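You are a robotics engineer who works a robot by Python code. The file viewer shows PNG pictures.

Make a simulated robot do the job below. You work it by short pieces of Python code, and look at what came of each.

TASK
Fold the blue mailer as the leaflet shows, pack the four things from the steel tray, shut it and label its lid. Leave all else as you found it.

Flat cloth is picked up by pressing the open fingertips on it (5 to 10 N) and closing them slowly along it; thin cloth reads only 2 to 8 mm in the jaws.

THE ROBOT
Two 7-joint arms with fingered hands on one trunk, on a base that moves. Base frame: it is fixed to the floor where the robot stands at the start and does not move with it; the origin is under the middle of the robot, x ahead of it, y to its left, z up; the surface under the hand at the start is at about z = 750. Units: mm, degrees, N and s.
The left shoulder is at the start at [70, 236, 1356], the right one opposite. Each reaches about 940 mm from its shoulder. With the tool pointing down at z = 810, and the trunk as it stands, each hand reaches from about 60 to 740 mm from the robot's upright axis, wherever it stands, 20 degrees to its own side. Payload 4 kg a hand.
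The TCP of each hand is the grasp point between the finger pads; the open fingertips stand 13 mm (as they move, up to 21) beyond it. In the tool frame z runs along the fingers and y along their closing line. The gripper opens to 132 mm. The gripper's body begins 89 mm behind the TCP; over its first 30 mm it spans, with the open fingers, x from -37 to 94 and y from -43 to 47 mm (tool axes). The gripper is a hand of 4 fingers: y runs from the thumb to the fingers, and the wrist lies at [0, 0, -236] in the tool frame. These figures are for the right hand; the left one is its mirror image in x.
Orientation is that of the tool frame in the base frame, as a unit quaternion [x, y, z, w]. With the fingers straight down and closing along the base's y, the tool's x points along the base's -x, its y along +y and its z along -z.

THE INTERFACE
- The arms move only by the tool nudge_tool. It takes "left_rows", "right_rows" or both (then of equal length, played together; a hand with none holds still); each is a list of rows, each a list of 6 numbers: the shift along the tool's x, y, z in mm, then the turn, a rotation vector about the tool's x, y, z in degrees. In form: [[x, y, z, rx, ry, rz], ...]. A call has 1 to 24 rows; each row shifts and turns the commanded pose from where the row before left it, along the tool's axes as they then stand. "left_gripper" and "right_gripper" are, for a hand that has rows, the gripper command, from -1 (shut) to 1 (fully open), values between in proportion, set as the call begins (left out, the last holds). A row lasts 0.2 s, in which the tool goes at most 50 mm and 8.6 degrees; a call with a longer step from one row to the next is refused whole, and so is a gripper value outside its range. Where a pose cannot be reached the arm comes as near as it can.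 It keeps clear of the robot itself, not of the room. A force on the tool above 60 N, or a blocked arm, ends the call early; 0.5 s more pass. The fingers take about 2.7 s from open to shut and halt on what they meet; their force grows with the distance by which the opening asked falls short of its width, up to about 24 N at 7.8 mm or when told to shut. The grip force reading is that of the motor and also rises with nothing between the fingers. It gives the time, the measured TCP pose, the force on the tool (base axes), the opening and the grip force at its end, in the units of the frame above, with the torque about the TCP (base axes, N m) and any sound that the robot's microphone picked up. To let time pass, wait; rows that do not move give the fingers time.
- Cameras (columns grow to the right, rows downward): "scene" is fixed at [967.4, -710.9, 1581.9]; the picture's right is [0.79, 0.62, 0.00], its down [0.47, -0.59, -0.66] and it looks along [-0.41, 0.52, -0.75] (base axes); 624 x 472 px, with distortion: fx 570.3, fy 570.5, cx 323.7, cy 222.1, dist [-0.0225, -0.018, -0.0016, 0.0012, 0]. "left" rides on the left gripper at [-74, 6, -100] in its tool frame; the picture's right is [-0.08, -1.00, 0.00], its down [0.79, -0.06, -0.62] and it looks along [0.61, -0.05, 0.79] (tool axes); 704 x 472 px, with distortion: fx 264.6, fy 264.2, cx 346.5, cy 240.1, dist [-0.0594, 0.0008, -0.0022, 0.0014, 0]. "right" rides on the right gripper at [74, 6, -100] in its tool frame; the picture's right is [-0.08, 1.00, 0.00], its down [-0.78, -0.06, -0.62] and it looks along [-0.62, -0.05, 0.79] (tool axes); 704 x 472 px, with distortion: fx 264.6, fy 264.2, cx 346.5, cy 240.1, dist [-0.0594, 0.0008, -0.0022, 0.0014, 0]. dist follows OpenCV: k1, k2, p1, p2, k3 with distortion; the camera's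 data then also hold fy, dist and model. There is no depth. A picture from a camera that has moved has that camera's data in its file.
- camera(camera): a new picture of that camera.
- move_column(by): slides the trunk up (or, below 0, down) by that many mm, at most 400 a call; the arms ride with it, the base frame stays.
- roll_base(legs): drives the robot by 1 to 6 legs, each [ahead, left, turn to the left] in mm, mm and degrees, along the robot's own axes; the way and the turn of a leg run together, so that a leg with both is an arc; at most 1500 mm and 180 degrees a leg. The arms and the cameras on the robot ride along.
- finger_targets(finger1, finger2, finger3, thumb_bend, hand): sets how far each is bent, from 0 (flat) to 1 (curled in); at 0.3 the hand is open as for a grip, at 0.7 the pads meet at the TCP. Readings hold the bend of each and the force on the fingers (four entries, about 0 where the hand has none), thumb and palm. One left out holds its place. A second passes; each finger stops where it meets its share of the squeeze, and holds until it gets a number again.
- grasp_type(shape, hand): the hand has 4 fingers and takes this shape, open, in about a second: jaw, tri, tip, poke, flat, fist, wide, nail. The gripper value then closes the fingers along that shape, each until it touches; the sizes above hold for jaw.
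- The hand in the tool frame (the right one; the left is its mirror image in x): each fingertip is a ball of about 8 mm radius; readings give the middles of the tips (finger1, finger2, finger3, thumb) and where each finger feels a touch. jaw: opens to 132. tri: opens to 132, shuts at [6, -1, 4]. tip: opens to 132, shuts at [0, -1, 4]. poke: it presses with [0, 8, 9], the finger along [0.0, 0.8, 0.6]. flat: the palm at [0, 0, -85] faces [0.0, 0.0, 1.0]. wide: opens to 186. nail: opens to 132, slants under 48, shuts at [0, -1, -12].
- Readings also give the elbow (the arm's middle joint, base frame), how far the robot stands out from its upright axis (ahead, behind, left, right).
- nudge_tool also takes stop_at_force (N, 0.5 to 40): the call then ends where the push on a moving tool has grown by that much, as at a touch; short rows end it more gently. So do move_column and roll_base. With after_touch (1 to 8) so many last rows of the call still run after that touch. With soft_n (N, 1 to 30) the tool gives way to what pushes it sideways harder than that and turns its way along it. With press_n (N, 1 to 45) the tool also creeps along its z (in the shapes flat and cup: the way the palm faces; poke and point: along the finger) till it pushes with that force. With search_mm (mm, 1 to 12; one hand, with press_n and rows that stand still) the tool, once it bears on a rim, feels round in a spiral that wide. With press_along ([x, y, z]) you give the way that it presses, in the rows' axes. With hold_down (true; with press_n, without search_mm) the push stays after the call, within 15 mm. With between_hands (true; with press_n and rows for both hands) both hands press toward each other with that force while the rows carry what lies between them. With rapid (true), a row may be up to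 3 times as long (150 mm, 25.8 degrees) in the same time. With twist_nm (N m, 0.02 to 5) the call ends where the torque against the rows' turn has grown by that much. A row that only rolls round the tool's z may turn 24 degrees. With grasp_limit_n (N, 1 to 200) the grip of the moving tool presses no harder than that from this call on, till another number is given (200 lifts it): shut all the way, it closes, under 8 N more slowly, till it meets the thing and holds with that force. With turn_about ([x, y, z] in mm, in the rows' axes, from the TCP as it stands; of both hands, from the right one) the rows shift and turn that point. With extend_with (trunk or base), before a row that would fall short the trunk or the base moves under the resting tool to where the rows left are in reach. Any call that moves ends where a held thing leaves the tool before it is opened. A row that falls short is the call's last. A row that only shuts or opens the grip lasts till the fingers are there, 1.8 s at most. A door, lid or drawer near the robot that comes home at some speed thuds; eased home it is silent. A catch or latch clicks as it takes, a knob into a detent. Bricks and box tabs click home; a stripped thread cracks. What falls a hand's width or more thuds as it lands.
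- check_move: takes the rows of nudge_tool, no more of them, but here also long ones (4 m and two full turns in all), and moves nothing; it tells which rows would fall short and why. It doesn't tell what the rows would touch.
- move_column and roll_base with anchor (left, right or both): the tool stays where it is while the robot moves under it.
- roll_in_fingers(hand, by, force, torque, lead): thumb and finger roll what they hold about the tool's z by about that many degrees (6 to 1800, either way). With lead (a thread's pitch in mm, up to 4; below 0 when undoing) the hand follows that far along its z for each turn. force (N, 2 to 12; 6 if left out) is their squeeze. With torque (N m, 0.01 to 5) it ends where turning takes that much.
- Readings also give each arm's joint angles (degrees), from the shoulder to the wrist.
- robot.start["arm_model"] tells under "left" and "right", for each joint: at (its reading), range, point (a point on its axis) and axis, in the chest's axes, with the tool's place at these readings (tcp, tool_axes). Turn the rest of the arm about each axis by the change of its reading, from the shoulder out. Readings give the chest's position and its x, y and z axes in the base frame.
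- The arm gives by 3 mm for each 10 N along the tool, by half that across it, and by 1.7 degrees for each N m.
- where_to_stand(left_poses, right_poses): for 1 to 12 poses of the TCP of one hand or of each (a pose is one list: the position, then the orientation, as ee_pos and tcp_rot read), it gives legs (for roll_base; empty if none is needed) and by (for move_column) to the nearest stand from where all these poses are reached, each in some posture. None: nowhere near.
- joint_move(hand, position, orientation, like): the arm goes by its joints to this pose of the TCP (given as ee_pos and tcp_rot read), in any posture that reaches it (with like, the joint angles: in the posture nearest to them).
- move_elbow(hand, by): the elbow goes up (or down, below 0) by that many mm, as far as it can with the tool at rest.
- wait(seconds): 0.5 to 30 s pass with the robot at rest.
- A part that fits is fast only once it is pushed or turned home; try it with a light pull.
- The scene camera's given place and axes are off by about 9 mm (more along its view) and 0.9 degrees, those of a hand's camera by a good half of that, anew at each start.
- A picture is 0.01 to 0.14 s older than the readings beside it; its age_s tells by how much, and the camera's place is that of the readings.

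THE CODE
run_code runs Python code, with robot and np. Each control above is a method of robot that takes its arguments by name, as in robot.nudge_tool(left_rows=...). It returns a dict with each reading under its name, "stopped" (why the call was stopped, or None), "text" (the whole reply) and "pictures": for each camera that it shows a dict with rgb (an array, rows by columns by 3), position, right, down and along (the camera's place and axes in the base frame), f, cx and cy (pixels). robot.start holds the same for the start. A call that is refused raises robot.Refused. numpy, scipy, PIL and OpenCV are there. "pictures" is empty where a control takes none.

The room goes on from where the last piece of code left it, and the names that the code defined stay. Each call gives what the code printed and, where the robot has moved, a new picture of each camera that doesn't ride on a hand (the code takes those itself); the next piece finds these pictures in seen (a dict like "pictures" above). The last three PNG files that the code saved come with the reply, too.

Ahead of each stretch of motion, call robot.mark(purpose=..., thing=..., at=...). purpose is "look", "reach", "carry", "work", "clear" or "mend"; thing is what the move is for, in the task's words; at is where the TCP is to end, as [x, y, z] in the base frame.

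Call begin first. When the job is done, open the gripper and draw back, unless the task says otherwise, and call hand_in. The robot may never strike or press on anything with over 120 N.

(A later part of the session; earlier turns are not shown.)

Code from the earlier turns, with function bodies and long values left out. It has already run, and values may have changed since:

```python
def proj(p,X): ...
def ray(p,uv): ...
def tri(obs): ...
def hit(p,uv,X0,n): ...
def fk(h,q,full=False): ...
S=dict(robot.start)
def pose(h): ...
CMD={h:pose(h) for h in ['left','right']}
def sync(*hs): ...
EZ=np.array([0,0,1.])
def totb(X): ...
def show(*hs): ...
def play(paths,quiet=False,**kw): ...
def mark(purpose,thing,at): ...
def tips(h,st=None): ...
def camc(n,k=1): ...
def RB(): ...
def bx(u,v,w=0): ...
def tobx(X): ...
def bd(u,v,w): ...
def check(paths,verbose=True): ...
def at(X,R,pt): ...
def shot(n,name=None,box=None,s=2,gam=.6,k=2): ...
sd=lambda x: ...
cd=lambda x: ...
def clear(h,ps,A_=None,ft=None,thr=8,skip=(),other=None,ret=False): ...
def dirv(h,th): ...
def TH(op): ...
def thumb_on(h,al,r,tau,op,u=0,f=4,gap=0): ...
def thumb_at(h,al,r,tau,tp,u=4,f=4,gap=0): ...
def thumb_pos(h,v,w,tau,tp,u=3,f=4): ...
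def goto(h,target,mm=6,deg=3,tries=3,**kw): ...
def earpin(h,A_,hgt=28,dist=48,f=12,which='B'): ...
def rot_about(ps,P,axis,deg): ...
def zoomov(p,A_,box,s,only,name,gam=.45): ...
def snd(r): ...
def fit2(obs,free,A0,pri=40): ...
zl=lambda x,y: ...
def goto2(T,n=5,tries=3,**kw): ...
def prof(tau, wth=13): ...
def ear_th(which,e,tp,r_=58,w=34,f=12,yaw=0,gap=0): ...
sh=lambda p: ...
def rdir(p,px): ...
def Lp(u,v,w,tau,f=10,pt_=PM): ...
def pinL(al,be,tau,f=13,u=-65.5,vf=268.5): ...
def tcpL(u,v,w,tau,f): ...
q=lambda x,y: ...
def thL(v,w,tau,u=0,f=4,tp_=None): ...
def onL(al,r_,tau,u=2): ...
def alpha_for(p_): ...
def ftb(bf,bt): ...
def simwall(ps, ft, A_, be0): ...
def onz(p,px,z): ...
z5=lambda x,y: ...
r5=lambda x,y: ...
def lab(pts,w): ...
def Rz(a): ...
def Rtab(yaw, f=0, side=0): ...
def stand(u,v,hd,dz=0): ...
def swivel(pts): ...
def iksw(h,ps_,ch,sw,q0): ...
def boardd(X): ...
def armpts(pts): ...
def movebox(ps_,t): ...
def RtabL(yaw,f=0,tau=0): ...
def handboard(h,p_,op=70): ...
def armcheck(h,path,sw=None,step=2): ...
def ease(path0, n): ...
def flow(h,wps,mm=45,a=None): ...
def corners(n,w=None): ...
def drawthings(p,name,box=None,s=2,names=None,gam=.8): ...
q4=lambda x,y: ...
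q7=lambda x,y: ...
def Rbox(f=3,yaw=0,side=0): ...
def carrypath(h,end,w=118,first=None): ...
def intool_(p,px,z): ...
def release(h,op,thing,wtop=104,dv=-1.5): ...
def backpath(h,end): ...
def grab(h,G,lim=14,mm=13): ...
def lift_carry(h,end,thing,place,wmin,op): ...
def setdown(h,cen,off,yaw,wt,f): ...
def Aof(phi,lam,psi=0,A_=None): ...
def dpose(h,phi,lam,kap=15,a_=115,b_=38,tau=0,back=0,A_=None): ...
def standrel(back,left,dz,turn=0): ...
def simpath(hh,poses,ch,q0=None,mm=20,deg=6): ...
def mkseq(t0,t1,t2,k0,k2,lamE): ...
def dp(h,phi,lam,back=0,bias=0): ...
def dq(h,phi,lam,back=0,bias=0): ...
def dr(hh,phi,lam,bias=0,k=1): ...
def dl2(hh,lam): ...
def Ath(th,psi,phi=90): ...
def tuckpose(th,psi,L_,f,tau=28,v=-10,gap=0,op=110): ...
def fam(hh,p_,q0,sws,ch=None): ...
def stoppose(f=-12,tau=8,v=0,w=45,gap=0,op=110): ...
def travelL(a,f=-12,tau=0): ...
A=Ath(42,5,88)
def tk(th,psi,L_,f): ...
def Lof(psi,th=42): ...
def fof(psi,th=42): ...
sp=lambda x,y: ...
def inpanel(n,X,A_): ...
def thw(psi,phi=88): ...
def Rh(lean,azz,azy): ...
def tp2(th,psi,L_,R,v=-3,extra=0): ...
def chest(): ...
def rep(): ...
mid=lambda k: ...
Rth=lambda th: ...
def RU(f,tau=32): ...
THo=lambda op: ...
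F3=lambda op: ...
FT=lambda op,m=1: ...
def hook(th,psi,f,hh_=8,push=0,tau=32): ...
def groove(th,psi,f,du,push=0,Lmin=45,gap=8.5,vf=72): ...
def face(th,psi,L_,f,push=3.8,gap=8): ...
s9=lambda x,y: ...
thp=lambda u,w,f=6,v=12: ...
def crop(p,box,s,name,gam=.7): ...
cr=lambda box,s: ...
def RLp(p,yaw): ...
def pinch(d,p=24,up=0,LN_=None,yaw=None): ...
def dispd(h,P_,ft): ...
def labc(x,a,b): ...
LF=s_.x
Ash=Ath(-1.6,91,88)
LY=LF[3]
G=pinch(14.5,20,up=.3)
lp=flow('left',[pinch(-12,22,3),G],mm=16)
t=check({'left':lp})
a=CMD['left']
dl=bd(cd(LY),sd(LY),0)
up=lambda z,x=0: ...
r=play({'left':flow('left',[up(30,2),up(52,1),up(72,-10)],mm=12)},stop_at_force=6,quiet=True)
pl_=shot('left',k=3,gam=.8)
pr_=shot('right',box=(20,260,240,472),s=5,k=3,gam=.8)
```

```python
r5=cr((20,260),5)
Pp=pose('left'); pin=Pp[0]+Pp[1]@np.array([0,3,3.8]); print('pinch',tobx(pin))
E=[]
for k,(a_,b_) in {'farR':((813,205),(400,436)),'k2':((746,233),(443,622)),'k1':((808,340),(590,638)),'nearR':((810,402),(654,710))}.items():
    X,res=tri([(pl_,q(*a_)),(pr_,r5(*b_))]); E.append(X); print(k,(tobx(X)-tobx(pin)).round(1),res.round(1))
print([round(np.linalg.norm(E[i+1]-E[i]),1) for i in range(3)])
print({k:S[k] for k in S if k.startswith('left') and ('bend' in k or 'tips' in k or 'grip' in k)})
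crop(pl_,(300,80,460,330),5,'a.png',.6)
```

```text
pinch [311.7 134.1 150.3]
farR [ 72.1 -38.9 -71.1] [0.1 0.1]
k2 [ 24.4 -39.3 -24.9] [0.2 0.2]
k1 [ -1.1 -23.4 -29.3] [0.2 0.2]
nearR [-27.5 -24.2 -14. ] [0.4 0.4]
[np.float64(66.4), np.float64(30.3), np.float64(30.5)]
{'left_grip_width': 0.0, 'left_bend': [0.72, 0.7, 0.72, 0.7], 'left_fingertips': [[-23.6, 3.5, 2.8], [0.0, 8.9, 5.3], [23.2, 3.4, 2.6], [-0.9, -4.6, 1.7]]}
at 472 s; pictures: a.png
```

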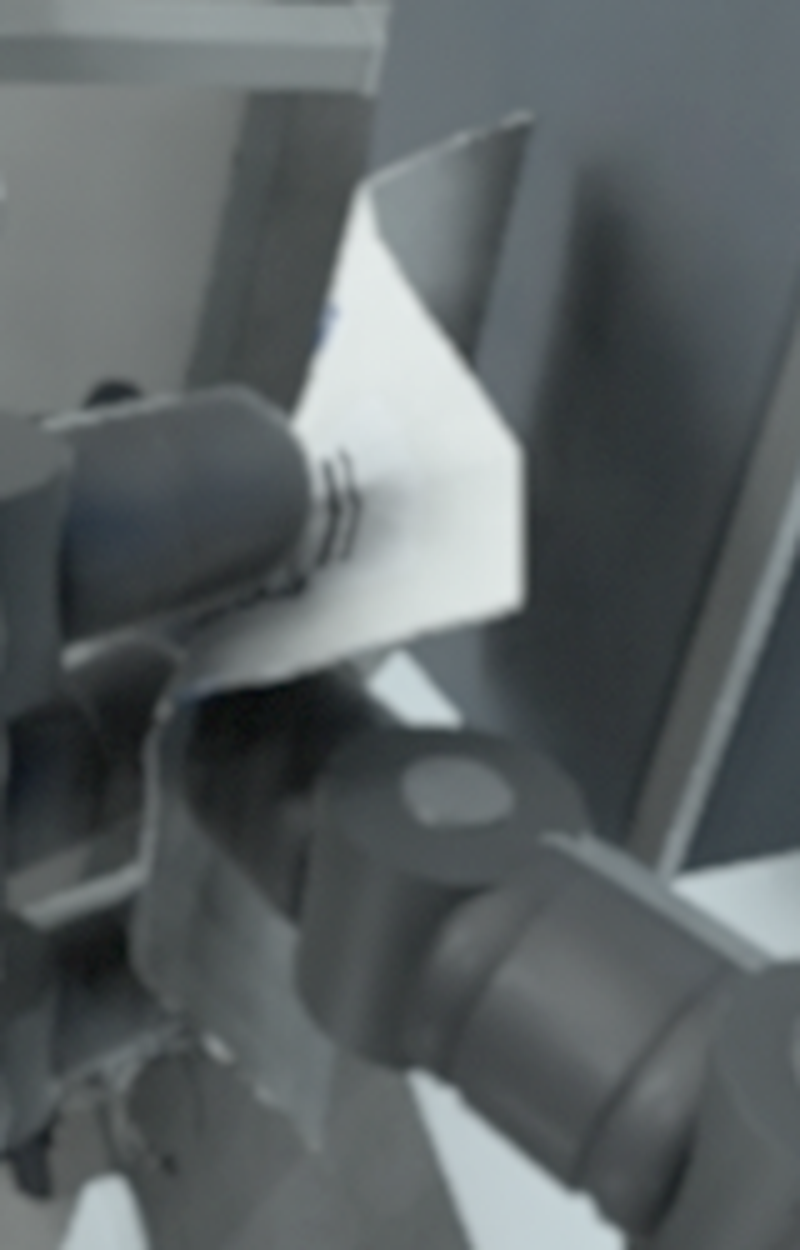

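```python
PI2=np.array([0,3,3.8])
def lpose(u,v,w,p,yaw=-2): return at(bx(u,v,w),RLp(p,yaw),PI2)
a=CMD['left']
HV=lpose(-8,-17,180,24)
lp=flow('left',[lpose(270,138,178,21,-3),lpose(120,135,190,22,-3),lpose(20,70,190,23),HV],mm=34)
ftl=S['left_fingertips']
for P_ in lp: print(tobx(P_[0]).round(0),clear('left',P_,Ash,ft=ftl,thr=70,skip=('dL','eBL','iL','sL','base','dR','F','B','oL','tuck','eFL'),other=('right',pose('right'))))
check({'left':lp+[lpose(-10,-17,152,24),lpose(-30,-17,128,30),lpose(-38,-17,116,35),lpose(-90,-17,122,35)]})
q0=np.array(S['left_joint angles']); print(swivel(fk('left',q0,True)[2]))
for P_ in (HV,lpose(-38,-17,116,35)): fam('left',P_,np.array([0,20,-60,100,30,-40,60.]),[-60,-45,-30,-15,0])
```

```text
[298. 137. 156.] 
[285. 137. 167.] 
[267. 138. 176.] 
[243. 139. 180.] 
[217. 140. 183.] 
[188. 140. 186.] 
[157. 139. 188.] 
[125. 137. 189.] 
[ 94. 129. 189.] 
[ 65. 116. 189.] 
[ 40.  99. 189.] 
[ 20.  78. 189.] 
[  8.  54. 188.] 
[ -0.  31. 186.] other:f1tip+67
[ -6.  12. 183.] lid:thM+69 other:f1tip+49
[-10.  -4. 181.] lid:thM+67 other:f1tip+35
[-13. -17. 179.] lid:thM+66 other:f1tip+26
21 rows: every row is in reach
left fingertips at the last pose, as now bent (base frame): [[495.0, 122.0, 871.0], [497.0, 145.0, 875.0], [489.0, 167.0, 871.0], [487.0, 144.0, 865.0]]
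-78.03390473644588
    sw-31 e1.1 m0 c358 [  8.  30. -97. 106.  84. -28.  16.] [-127.  382.  369.]
    sw-29 e0.6 m0 c356 [  7.  29. -96. 106.  84. -28.  16.] [-130.  378.  368.]
    sw-27 e0.1 m0 c354 [  6.  29. -95. 106.  84. -27.  15.] [-133.  374.  366.]
    sw-15 e0.0 m10 c353 [ -4.  28. -80. 107.  74. -21.  12.] [-178.  349.  364.]
    sw-0 e0.0 m23 c353 [-17.  24. -64. 109.  61. -15.   7.] [-228.  304.  366.]
    sw-38 e1.0 m0 c351 [  15.   28. -108.  101.   84.  -43.   27.] [-94. 390. 372.]
    sw-36 e0.4 m0 c349 [  13.   28. -106.  101.   84.  -42.   25.] [-100.  386.  370.]
    sw-30 e0.0 m3 c347 [   9.   28. -100.  101.   81.  -39.   23.] [-119.  378.  367.]
    sw-15 e0.0 m13 c347 [ -4.  28. -83. 103.  71. -31.  18.] [-175.  351.  363.]
    sw-0 e0.0 m24 c347 [-16.  25. -66. 105.  60. -24.  12.] [-223.  308.  365.]
at 472 s; pictures: scene
```

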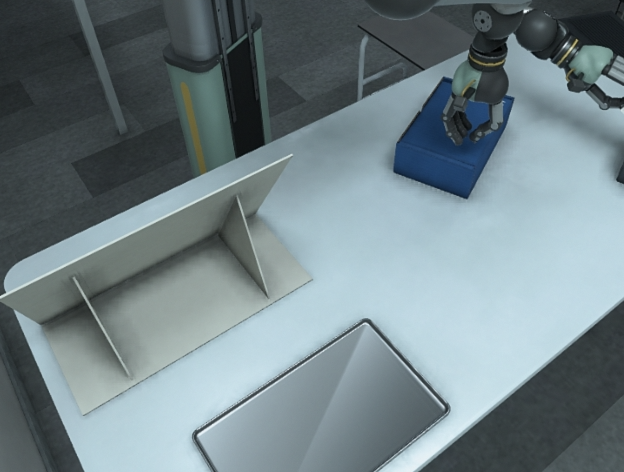

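```python
HV=lpose(-8,-17,188,23)
lp=flow('left',[lpose(270,138,182,21,-3),lpose(120,135,198,22,-3),lpose(20,70,198,22.5),HV],mm=34)
t=check({'left':lp})
if t.startswith('every'):
    mark('carry','label',HV[0])
    r=play({'left':lp},quiet=True); show('left'); print(S['left_touch'],totb(np.array(S['left_elbow'])))
pl_=shot('left',k=3,gam=.8); pr_=shot('right',k=3,gam=.8); ps_=shot('scene','scene.png',box=(370,0,560,210),s=5,gam=.7,k=3)
```

```text
17 rows: every row is in reach
left fingertips at the last pose, as now bent (base frame): [[576.0, 135.0, 937.0], [577.0, 158.0, 942.0], [570.0, 180.0, 937.0], [569.0, 157.0, 930.0]]
left tb [245.1 225.6 185.4] dcmd [ 0.7 -3.9 -1.3] 0.4 F [-0.7  1.2  0.2] w 0.0 ff [0.2, 5.5, 0.1, 0.0, 5.7, 0.1] q [-10.  27. -75. 108.  70. -18.   9.]
stopped None t 475.7
[None, [0.4, 2.4, 4.0], None, [-0.6, 1.7, 4.5]] [-199.4  330.3  366. ]
at 476 s; pictures: scene, left.png, right.png, scene.png
```

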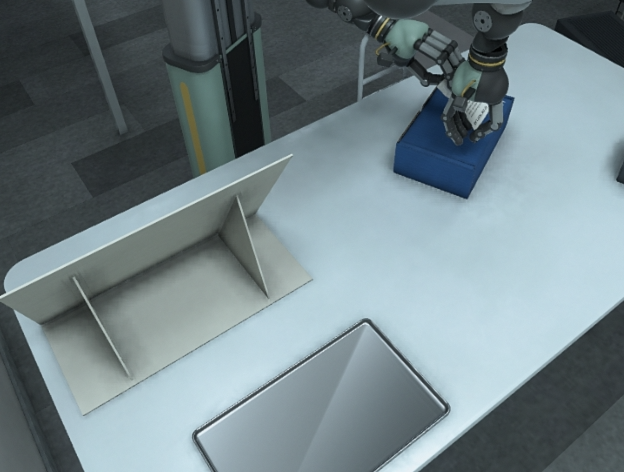

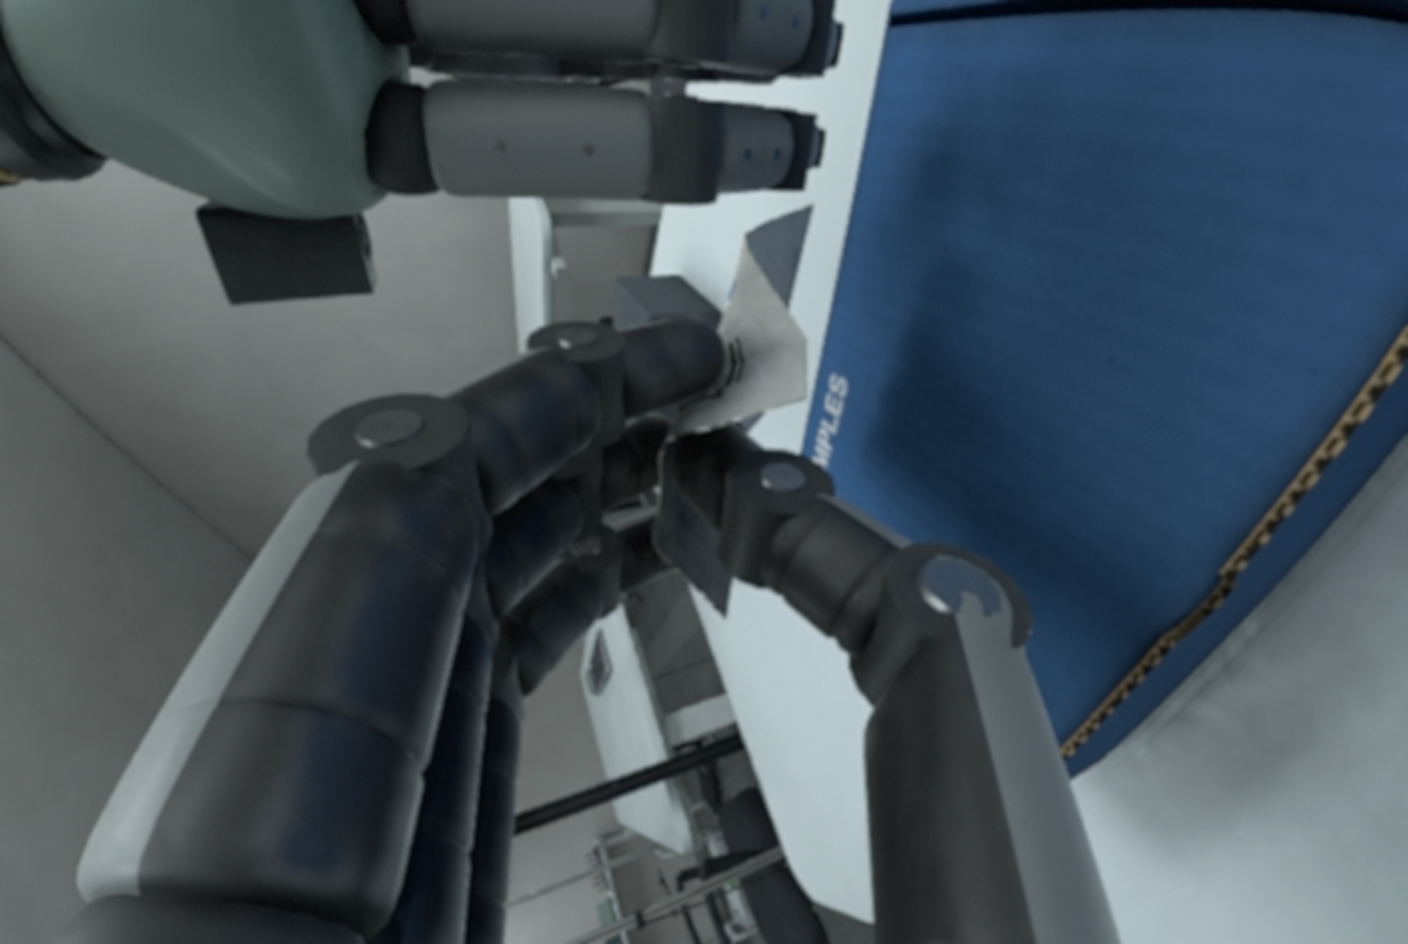

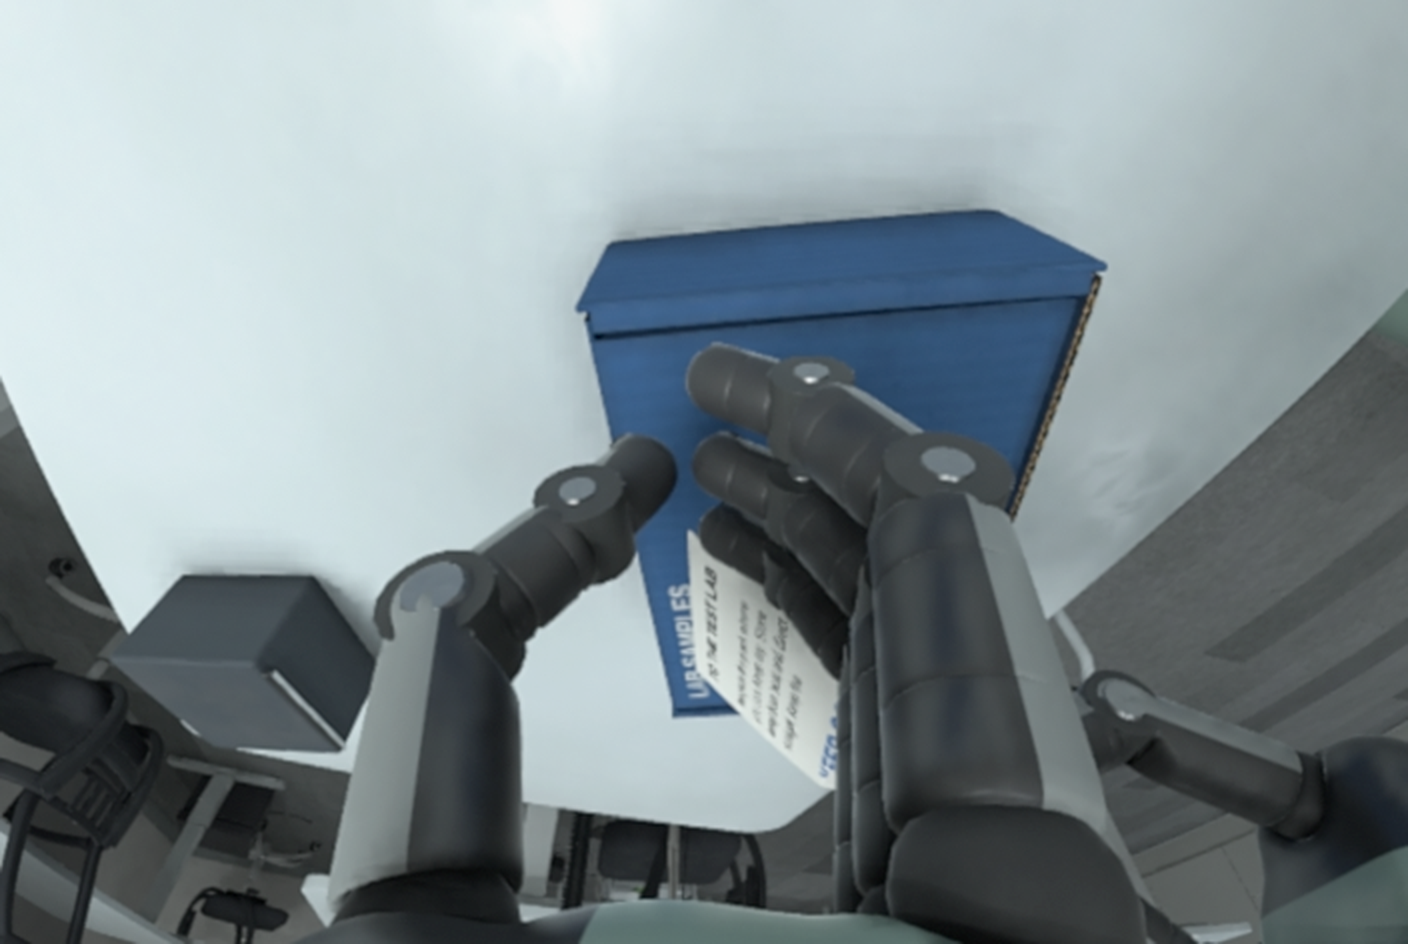

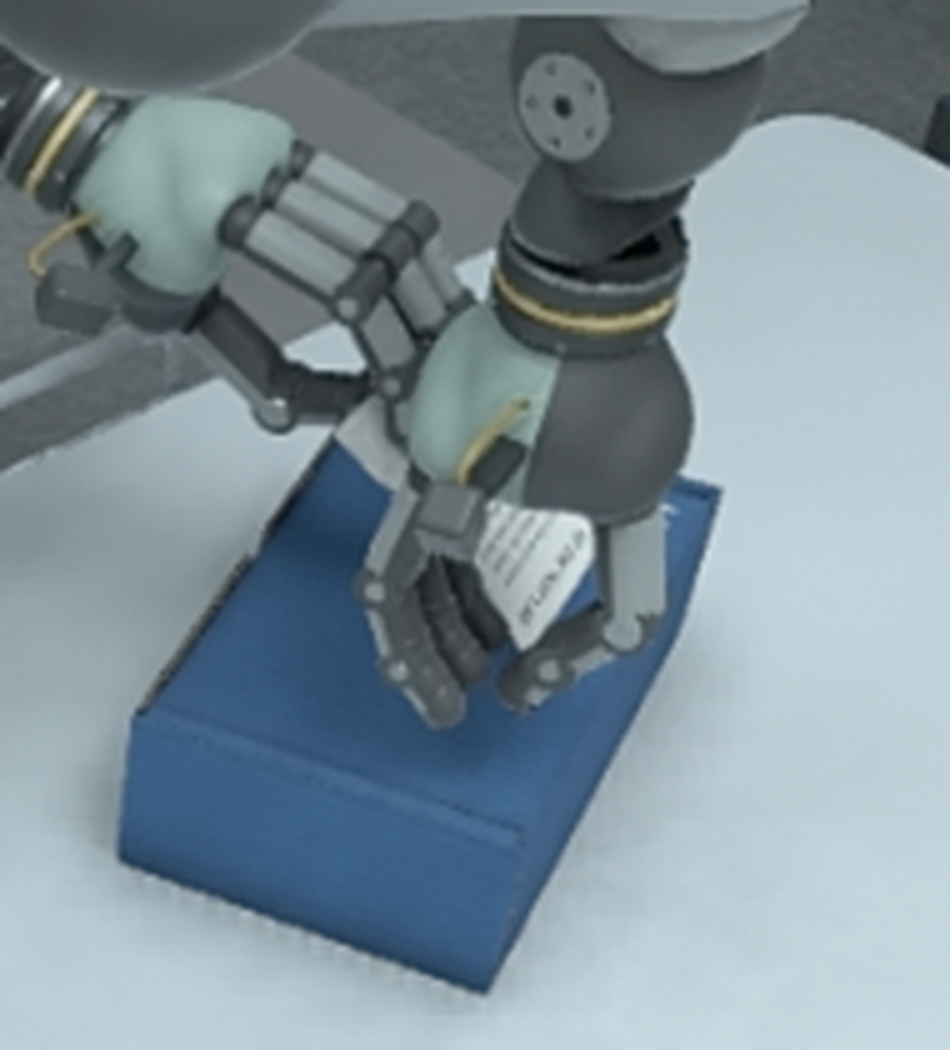

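```python
s5=cr((370,0),5)
Pp=pose('left'); pin=Pp[0]+Pp[1]@PI2; print('pinch',tobx(pin))
X,res=tri([(pl_,q(813,205)),(pr_,q(688,531)),(ps_,s5(524,650))]); print('farR',tobx(X),res); FR_=X
X2,res=tri([(pl_,q(813,205)),(pr_,q(688,531))]); print('farR hands',tobx(X2),res)
d=ray(pr_,q(693,672))[0]; o=pr_['position']
for t_ in np.arange(250,300,5):
    Y=o+d*t_; print(t_,tobx(Y).round(1),round(np.linalg.norm(Y-X2),1),((np.array(proj(ps_,Y)).ravel()[:2]-[370,0]+.5)*5).round(0),(np.array(proj(pl_,Y)).ravel()[:2]*2+.5).round(0))
crop(pr_,(320,250,440,410),7,'a.png',.9); crop(pl_,(340,80,440,250),6,'b.png',.7)
obs=[(pr_,'base',-80,-129.4,0,q(994,210)),(pr_,'base',80,-129.4,0,q(609,243)),(pr_,'base',80,-129.4,80.7,q(578,309)),(pr_,'base',-80,-129.4,80.7,q(1108,265)),(pr_,'B',158,123.2,0,q(672,717)),
     (pl_,'lid',158,-115,0,q(889,27)),(pl_,'F',-155.6,123.2,1.3,q(1066,765),.5),(pl_,'F',-155.6,-11,1.3,q(1228,578),.5)]
A1=fit2(obs,['du','dv','dyaw','dw'],dict(Ash),pri=10)
```

```text
pinch [ -9.  -20.9 186.7]
farR [ 55.2 -59.1 115.6] [0.5 2.1 2.3]
farR hands [ 56.1 -59.3 113.7] [0.6 0.6]
250 [ 62.   33.3 107.7] 92.9 [614. 546.] [777. 439.]
255 [ 62.4  37.5 105.1] 97.4 [617. 546.] [780. 446.]
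260 [ 62.7  41.8 102.5] 101.9 [620. 545.] [784. 453.]
265 [63.1 46.  99.9] 106.5 [623. 545.] [787. 459.]
270 [63.4 50.3 97.3] 111.0 [625. 545.] [790. 466.]
275 [63.8 54.5 94.7] 115.7 [628. 544.] [792. 472.]
280 [64.2 58.8 92.1] 120.3 [631. 544.] [795. 478.]
285 [64.5 63.  89.5] 125.0 [634. 544.] [798. 483.]
290 [64.9 67.3 86.9] 129.7 [636. 544.] [800. 489.]
295 [65.2 71.6 84.3] 134.4 [639. 543.] [803. 495.]
{'du': np.float64(2.4), 'dv': np.float64(4.7), 'dyaw': np.float64(0.6), 'dw': np.float64(-4.6)}
[[-3.0, -2.6], [2.2, -2.5], [1.7, -2.4], [-2.4, -1.7], [1.3, -2.9], [-0.2, 2.4], [-16.9, 14.2], [0.9, -1.8]]
at 476 s; pictures: a.png, b.png
```

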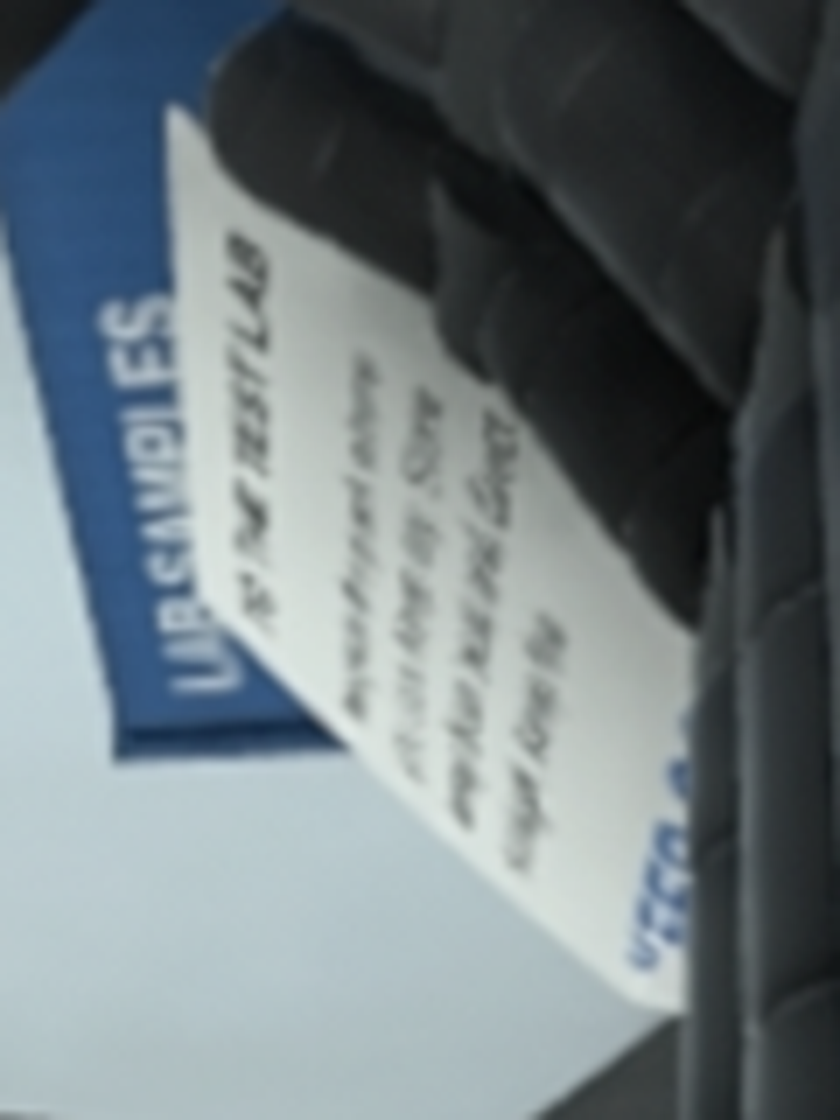

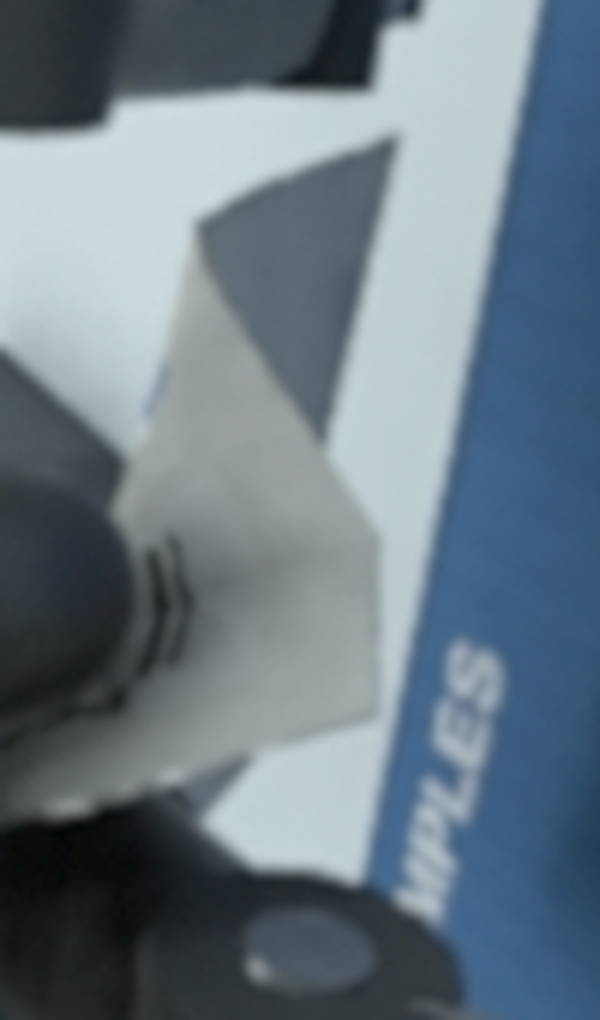

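```python
sync('left')
W=[lpose(-6.5,-17.6,166,23),lpose(-6.1,-17.5,153,23),lpose(-12.5,-17.4,145,25.5),lpose(-19,-17.3,136.6,28.5),lpose(-27,-17.2,120.6,33)]
lp=flow('left',W,mm=9)
print(clear('left',W[-1],Ash,ft=ftl,thr=40,skip=('dL','eBL','iL','sL','base','dR','B','oL','eFL')))
t=check({'left':lp})
if t.startswith('every'):
    mark('carry','label',W[-1][0])
    r=play({'left':lp},quiet=True); show('left'); Pp=pose('left'); print('pinch',tobx(Pp[0]+Pp[1]@PI2))
pl_=shot('left',k=3,gam=.8); pr_=shot('right',k=3,gam=.8); ps_=shot('scene','scene.png',box=(370,0,560,210),s=5,gam=.7,k=3)
```

```text
F:thM+16 lid:thM+18 tuck:thM+18
11 rows: every row is in reach
left fingertips at the last pose, as now bent (base frame): [[558.0, 136.0, 871.0], [560.0, 159.0, 875.0], [552.0, 181.0, 871.0], [551.0, 158.0, 864.0]]
left tb [225.  223.9 120.8] dcmd [-1.9  2.4  0.6] 0.1 F [-0.6 -0.8  0.3] w 0.0 ff [0.0, 5.5, 0.0, 0.1, 5.7, 0.1] q [-11.  26. -72. 103.  64. -25.  15.]
stopped None t 478.4
pinch [-27.8 -14.2 121.3]
at 478 s; pictures: scene, left.png, right.png, scene.png
```

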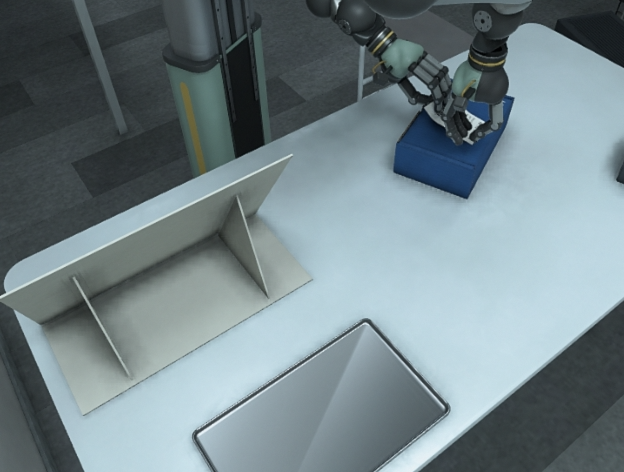

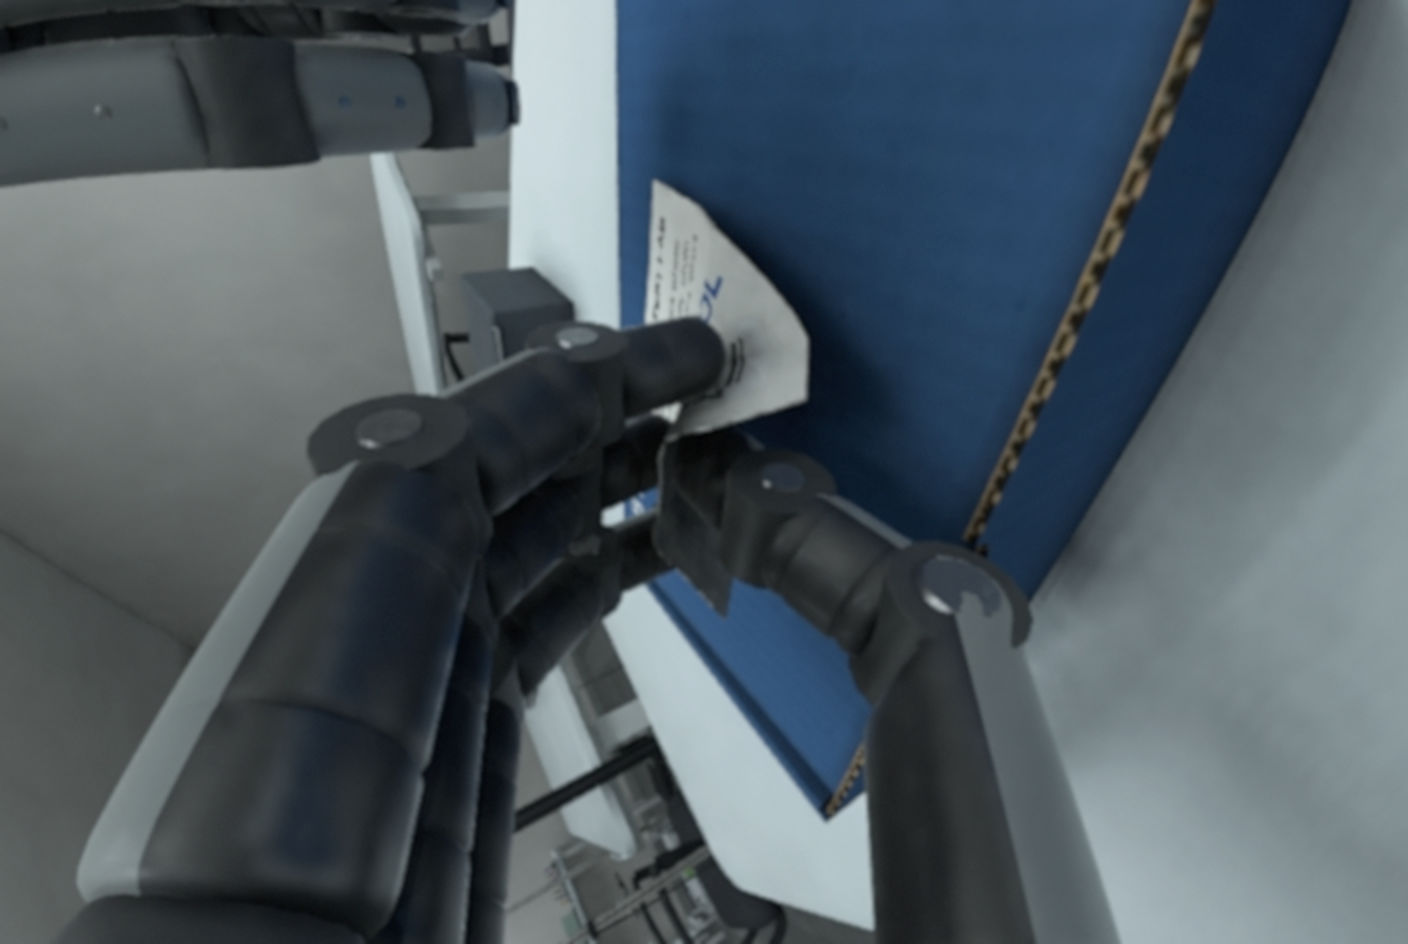

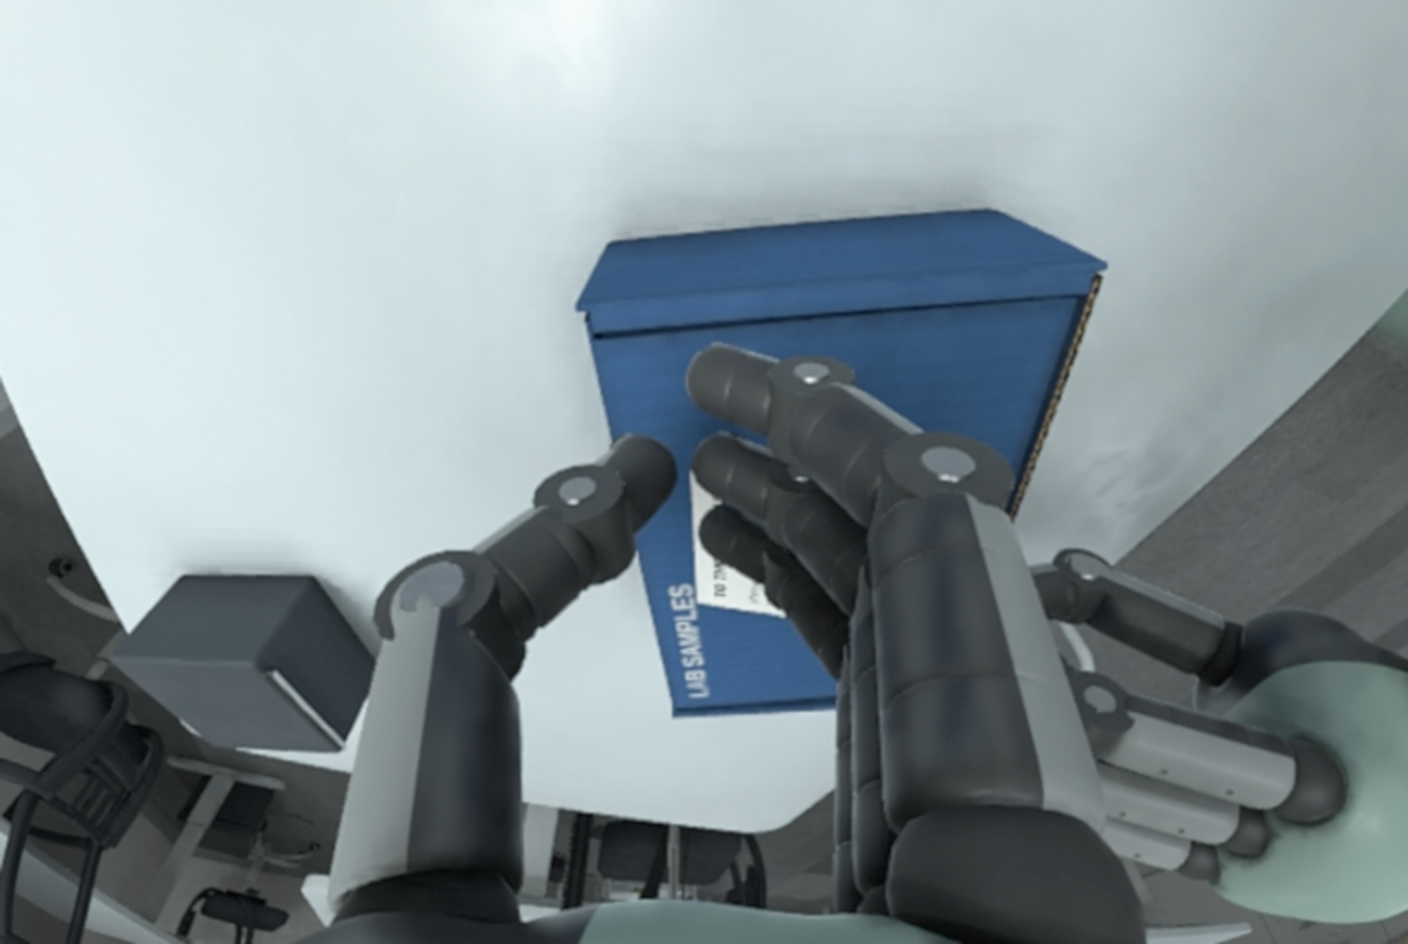

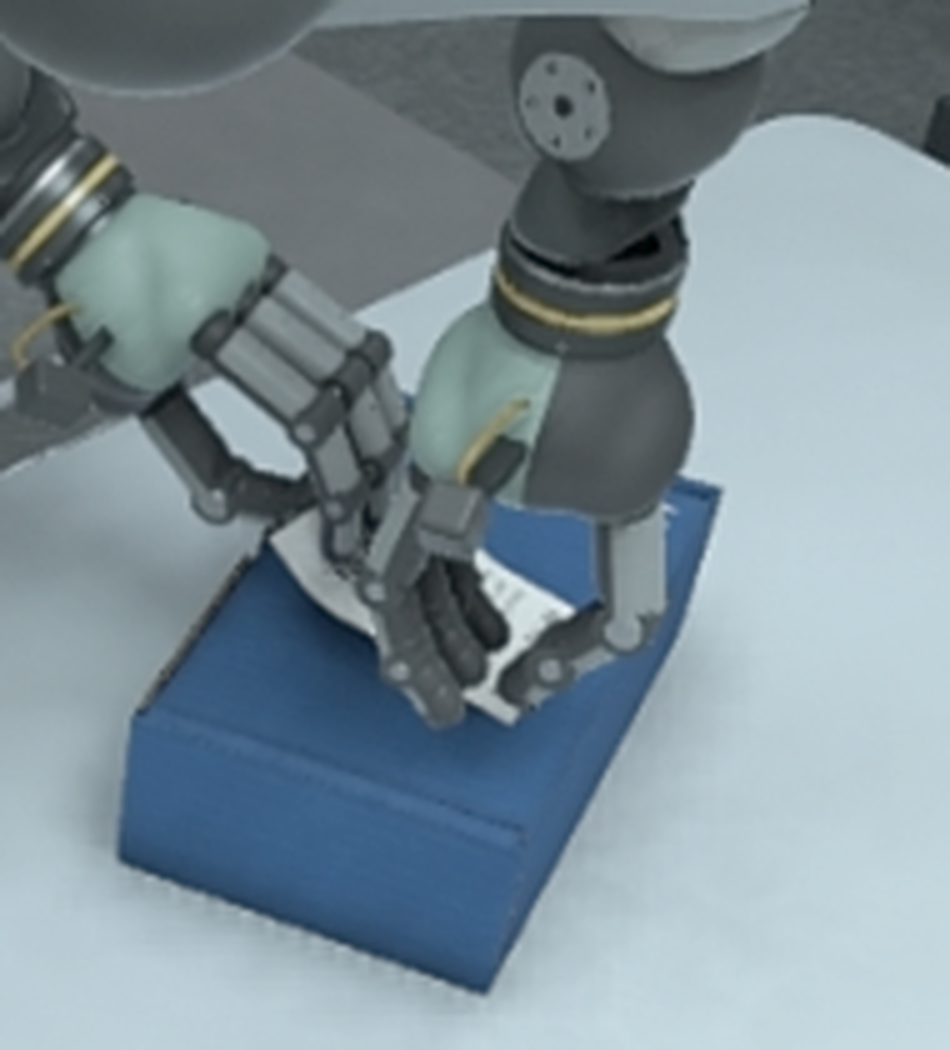

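```python
X,res=tri([(pl_,q(653,179)),(pr_,q(691,470)),(ps_,s5(514,726))]); print('farR',tobx(X),res)
X,res=tri([(pl_,q(653,179)),(pr_,q(691,470))]); print('farR hands',tobx(X),res)
for wv in (81.5,83):
    H_=lambda p,px:tobx(hit(p,px,bx(0,0,wv),EZ)).round(1)
    print(wv,'R cam: farR',H_(pr_,q(691,470)),'farL',H_(pr_,q(698,603)),'left edge',H_(pr_,q(783,617)),'hinge',H_(pr_,q(591,340)),H_(pr_,q(672,708)),'text',H_(pr_,q(692,586)),'| L cam farR',H_(pl_,q(653,179)),'far edge',H_(pl_,q(644,322)),'k',H_(pl_,q(703,207)),'hinge',H_(pl_,q(617,20)),H_(pl_,q(622,320)))
print('lid sides',tobx(hit(pr_,q(596,338),bx(0,0,82),EZ)).round(1),tobx(hit(pr_,q(674,709),bx(0,0,82),EZ)).round(1),'box',tobx(hit(pr_,q(578,309),bx(0,0,81),EZ)).round(1),tobx(hit(pr_,q(673,717),bx(0,0,81),EZ)).round(1))
crop(pr_,(280,130,440,370),4,'a.png',.9)
```

```text
farR [ 56.8 -56.7  79. ] [1.  2.  1.3]
farR hands [ 55.6 -57.2  79.5] [1.3 1.3]
81.5 R cam: farR [ 55.1 -60.3  81.5] farL [58.5 17.6 81.5] left edge [18.8 31.6 81.5] hinge [  82.  -114.    81.5] [ 81.3 113.9  81.5] text [60.3  5.3 81.5] | L cam farR [ 53.8 -56.5  81.5] far edge [58.5 -8.8 81.5] k [ 25.  -52.9  81.5] hinge [ 78.8 -98.1  81.5] [76.7 -3.6 81.5]
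83 R cam: farR [ 55.  -61.5  83. ] farL [58.4 15.7 83. ] left edge [19.  29.6 83. ] hinge [  81.6 -114.6   83. ] [ 80.9 111.1  83. ] text [60.1  3.5 83. ] | L cam farR [ 51.1 -56.8  83. ] far edge [55.7 -9.9 83. ] k [ 22.7 -53.3  83. ] hinge [ 75.7 -97.7  83. ] [73.7 -4.8 83. ]
lid sides [  80.1 -114.7   82. ] [ 80.1 114.2  82. ] box [  84.1 -124.    81. ] [ 82.  125.7  81. ]
at 478 s; pictures: a.png
```

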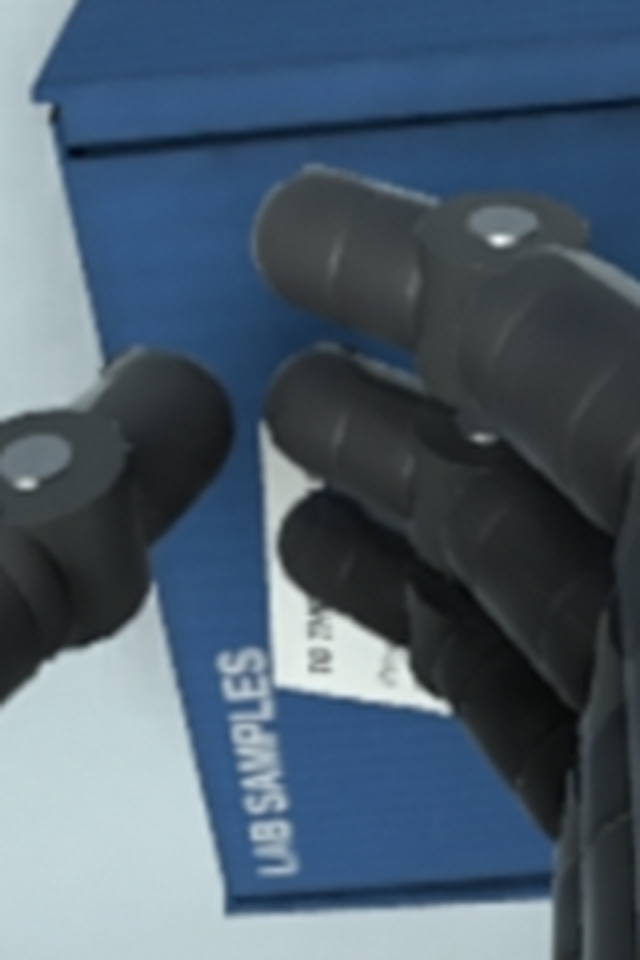

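```python
print(S['right_fingertips'])
sync('right'); l=CMD['left']
LC=lpose(-26.5,-20.5,120,33,yaw=0)
def rpose(u,w,v=-20.5,tilt=2): return (bx(u,v,w),Rh(abs(tilt),0 if tilt>=0 else 180,180))
ftr=S['right_fingertips']; ftl=S['left_fingertips']
for tilt in (2,0,-3):
    print(tilt,[clear('right',P_,Ash,ft=ftr,thr=25,skip=('dL','dR','eBL','iL','sL','iR','sR','eBR','eFR','eFL','base','tuck','F','B','oR','oL'),other=('left',LC,ftl)) for P_ in (rpose(64,125,-55,tilt),rpose(61,108,-25,tilt),rpose(58.5,95,-20.5,tilt))])
for op in (12,20): print(op,clear('right',rpose(58.5,95,tilt=0),Ash,ft=ftr,thr=25,other=('left',LC,FT(op,-1))))
```

```text
[[22.8, 9.8, 5.8], [-0.1, 10.3, 4.6], [-23.0, 8.6, 4.1], [-0.1, -10.8, 4.0]]
2 ['', 'lid:thtip+12', 'lid:thtip-0 other:f2M+22']
0 ['', 'lid:thtip+12', 'lid:thtip-1 other:f2M+24']
-3 ['', 'lid:thtip+12', 'lid:thtip-1']
12 B:thtip+6 lid:thtip-1 other:f2M+22
20 B:thtip+6 lid:thtip-1 other:f2M+19
at 478 s; pictures: none, as the robot has not moved
```

```python
rp=flow('right',[rpose(61,124,-52,1.5),rpose(59,108,-23,2.5),rpose(58.5,100,-21,3)],mm=24)
lp=flow('left',[LC],mm=3)
t=check({'right':rp+[rpose(58.5,91,-21,3)],'left':lp})
if t.startswith('every'):
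    mark('work','label',rpose(58.5,94)[0])
    r=play({'right':rp,'left':lp},quiet=True); show()
    e=tobx(pose('right')[0])-tobx(CMD['right'][0]); print('err',e)
    sync('right')
    if not r['stopped']:
        r=play({'right':[rpose(58.5,w_,-21,3) for w_ in (97,94.5,92,89.5,87)]},stop_at_force=5,quiet=True); show('right'); print(tobx(tips('right')).round(1),S['right_touch'])
pl_=shot('left',k=3,gam=.8); pr_=shot('right',k=3,gam=.8); ps_=shot('scene','scene.png',box=(370,0,560,210),s=5,gam=.7,k=3)
```

```text
6 rows: every row is in reach
left fingertips at the last pose, as now bent (base frame): [[560.0, 133.0, 871.0], [561.0, 156.0, 875.0], [552.0, 178.0, 871.0], [552.0, 154.0, 864.0]]
right fingertips at the last pose, as now bent (base frame): [[635.0, 142.0, 835.0], [631.0, 165.0, 835.0], [628.0, 188.0, 835.0], [652.0, 168.0, 838.0]]
left tb [227.4 219.6 120. ] dcmd [-1.4  1.   0.4] 0.1 F [-0.5  1.1 -0.5] w 0.0 ff [0.2, 5.5, 0.1, 0.0, 5.7, 0.1] q [-11.  24. -72. 102.  66. -25.  14.]
right tb [314.  253.8  98. ] dcmd [ 2.9 -0.8 -2. ] 0.2 F [-0.3  1.2 -0.1] w 3.3 ff [0.1, 0.1, 0.0, 0.0, 0.0, 0.0] q [  62.   -4. -102.   63.  -67.  -24.  -22.]
stopped None t 479.8
err [ 2.3 -1.9 -2. ]
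right tb [308.3 255.   96.6] dcmd [0. 0. 0.] 0.0 F [-0.3 -1.5  2. ] w 3.1 ff [0.2, 1.3, 0.1, 0.1, 0.0, 0.1] q [  61.   -5. -103.   63.  -66.  -24.  -22.]
stopped stopped in row 5 (right hand): the force on the tool changed by as much as was asked; the commanded pose now lies on the row's line, as far along as the tool got t 481.2
[[ 46.7 -42.4  90.3]
 [ 47.5 -20.   91.1]
 [ 47.7   3.4  92. ]
 [ 67.1 -19.5  93.2]] [None, [-0.7, 7.3, 14.1], None, None]
at 481 s; pictures: scene, left.png, right.png, scene.png
```

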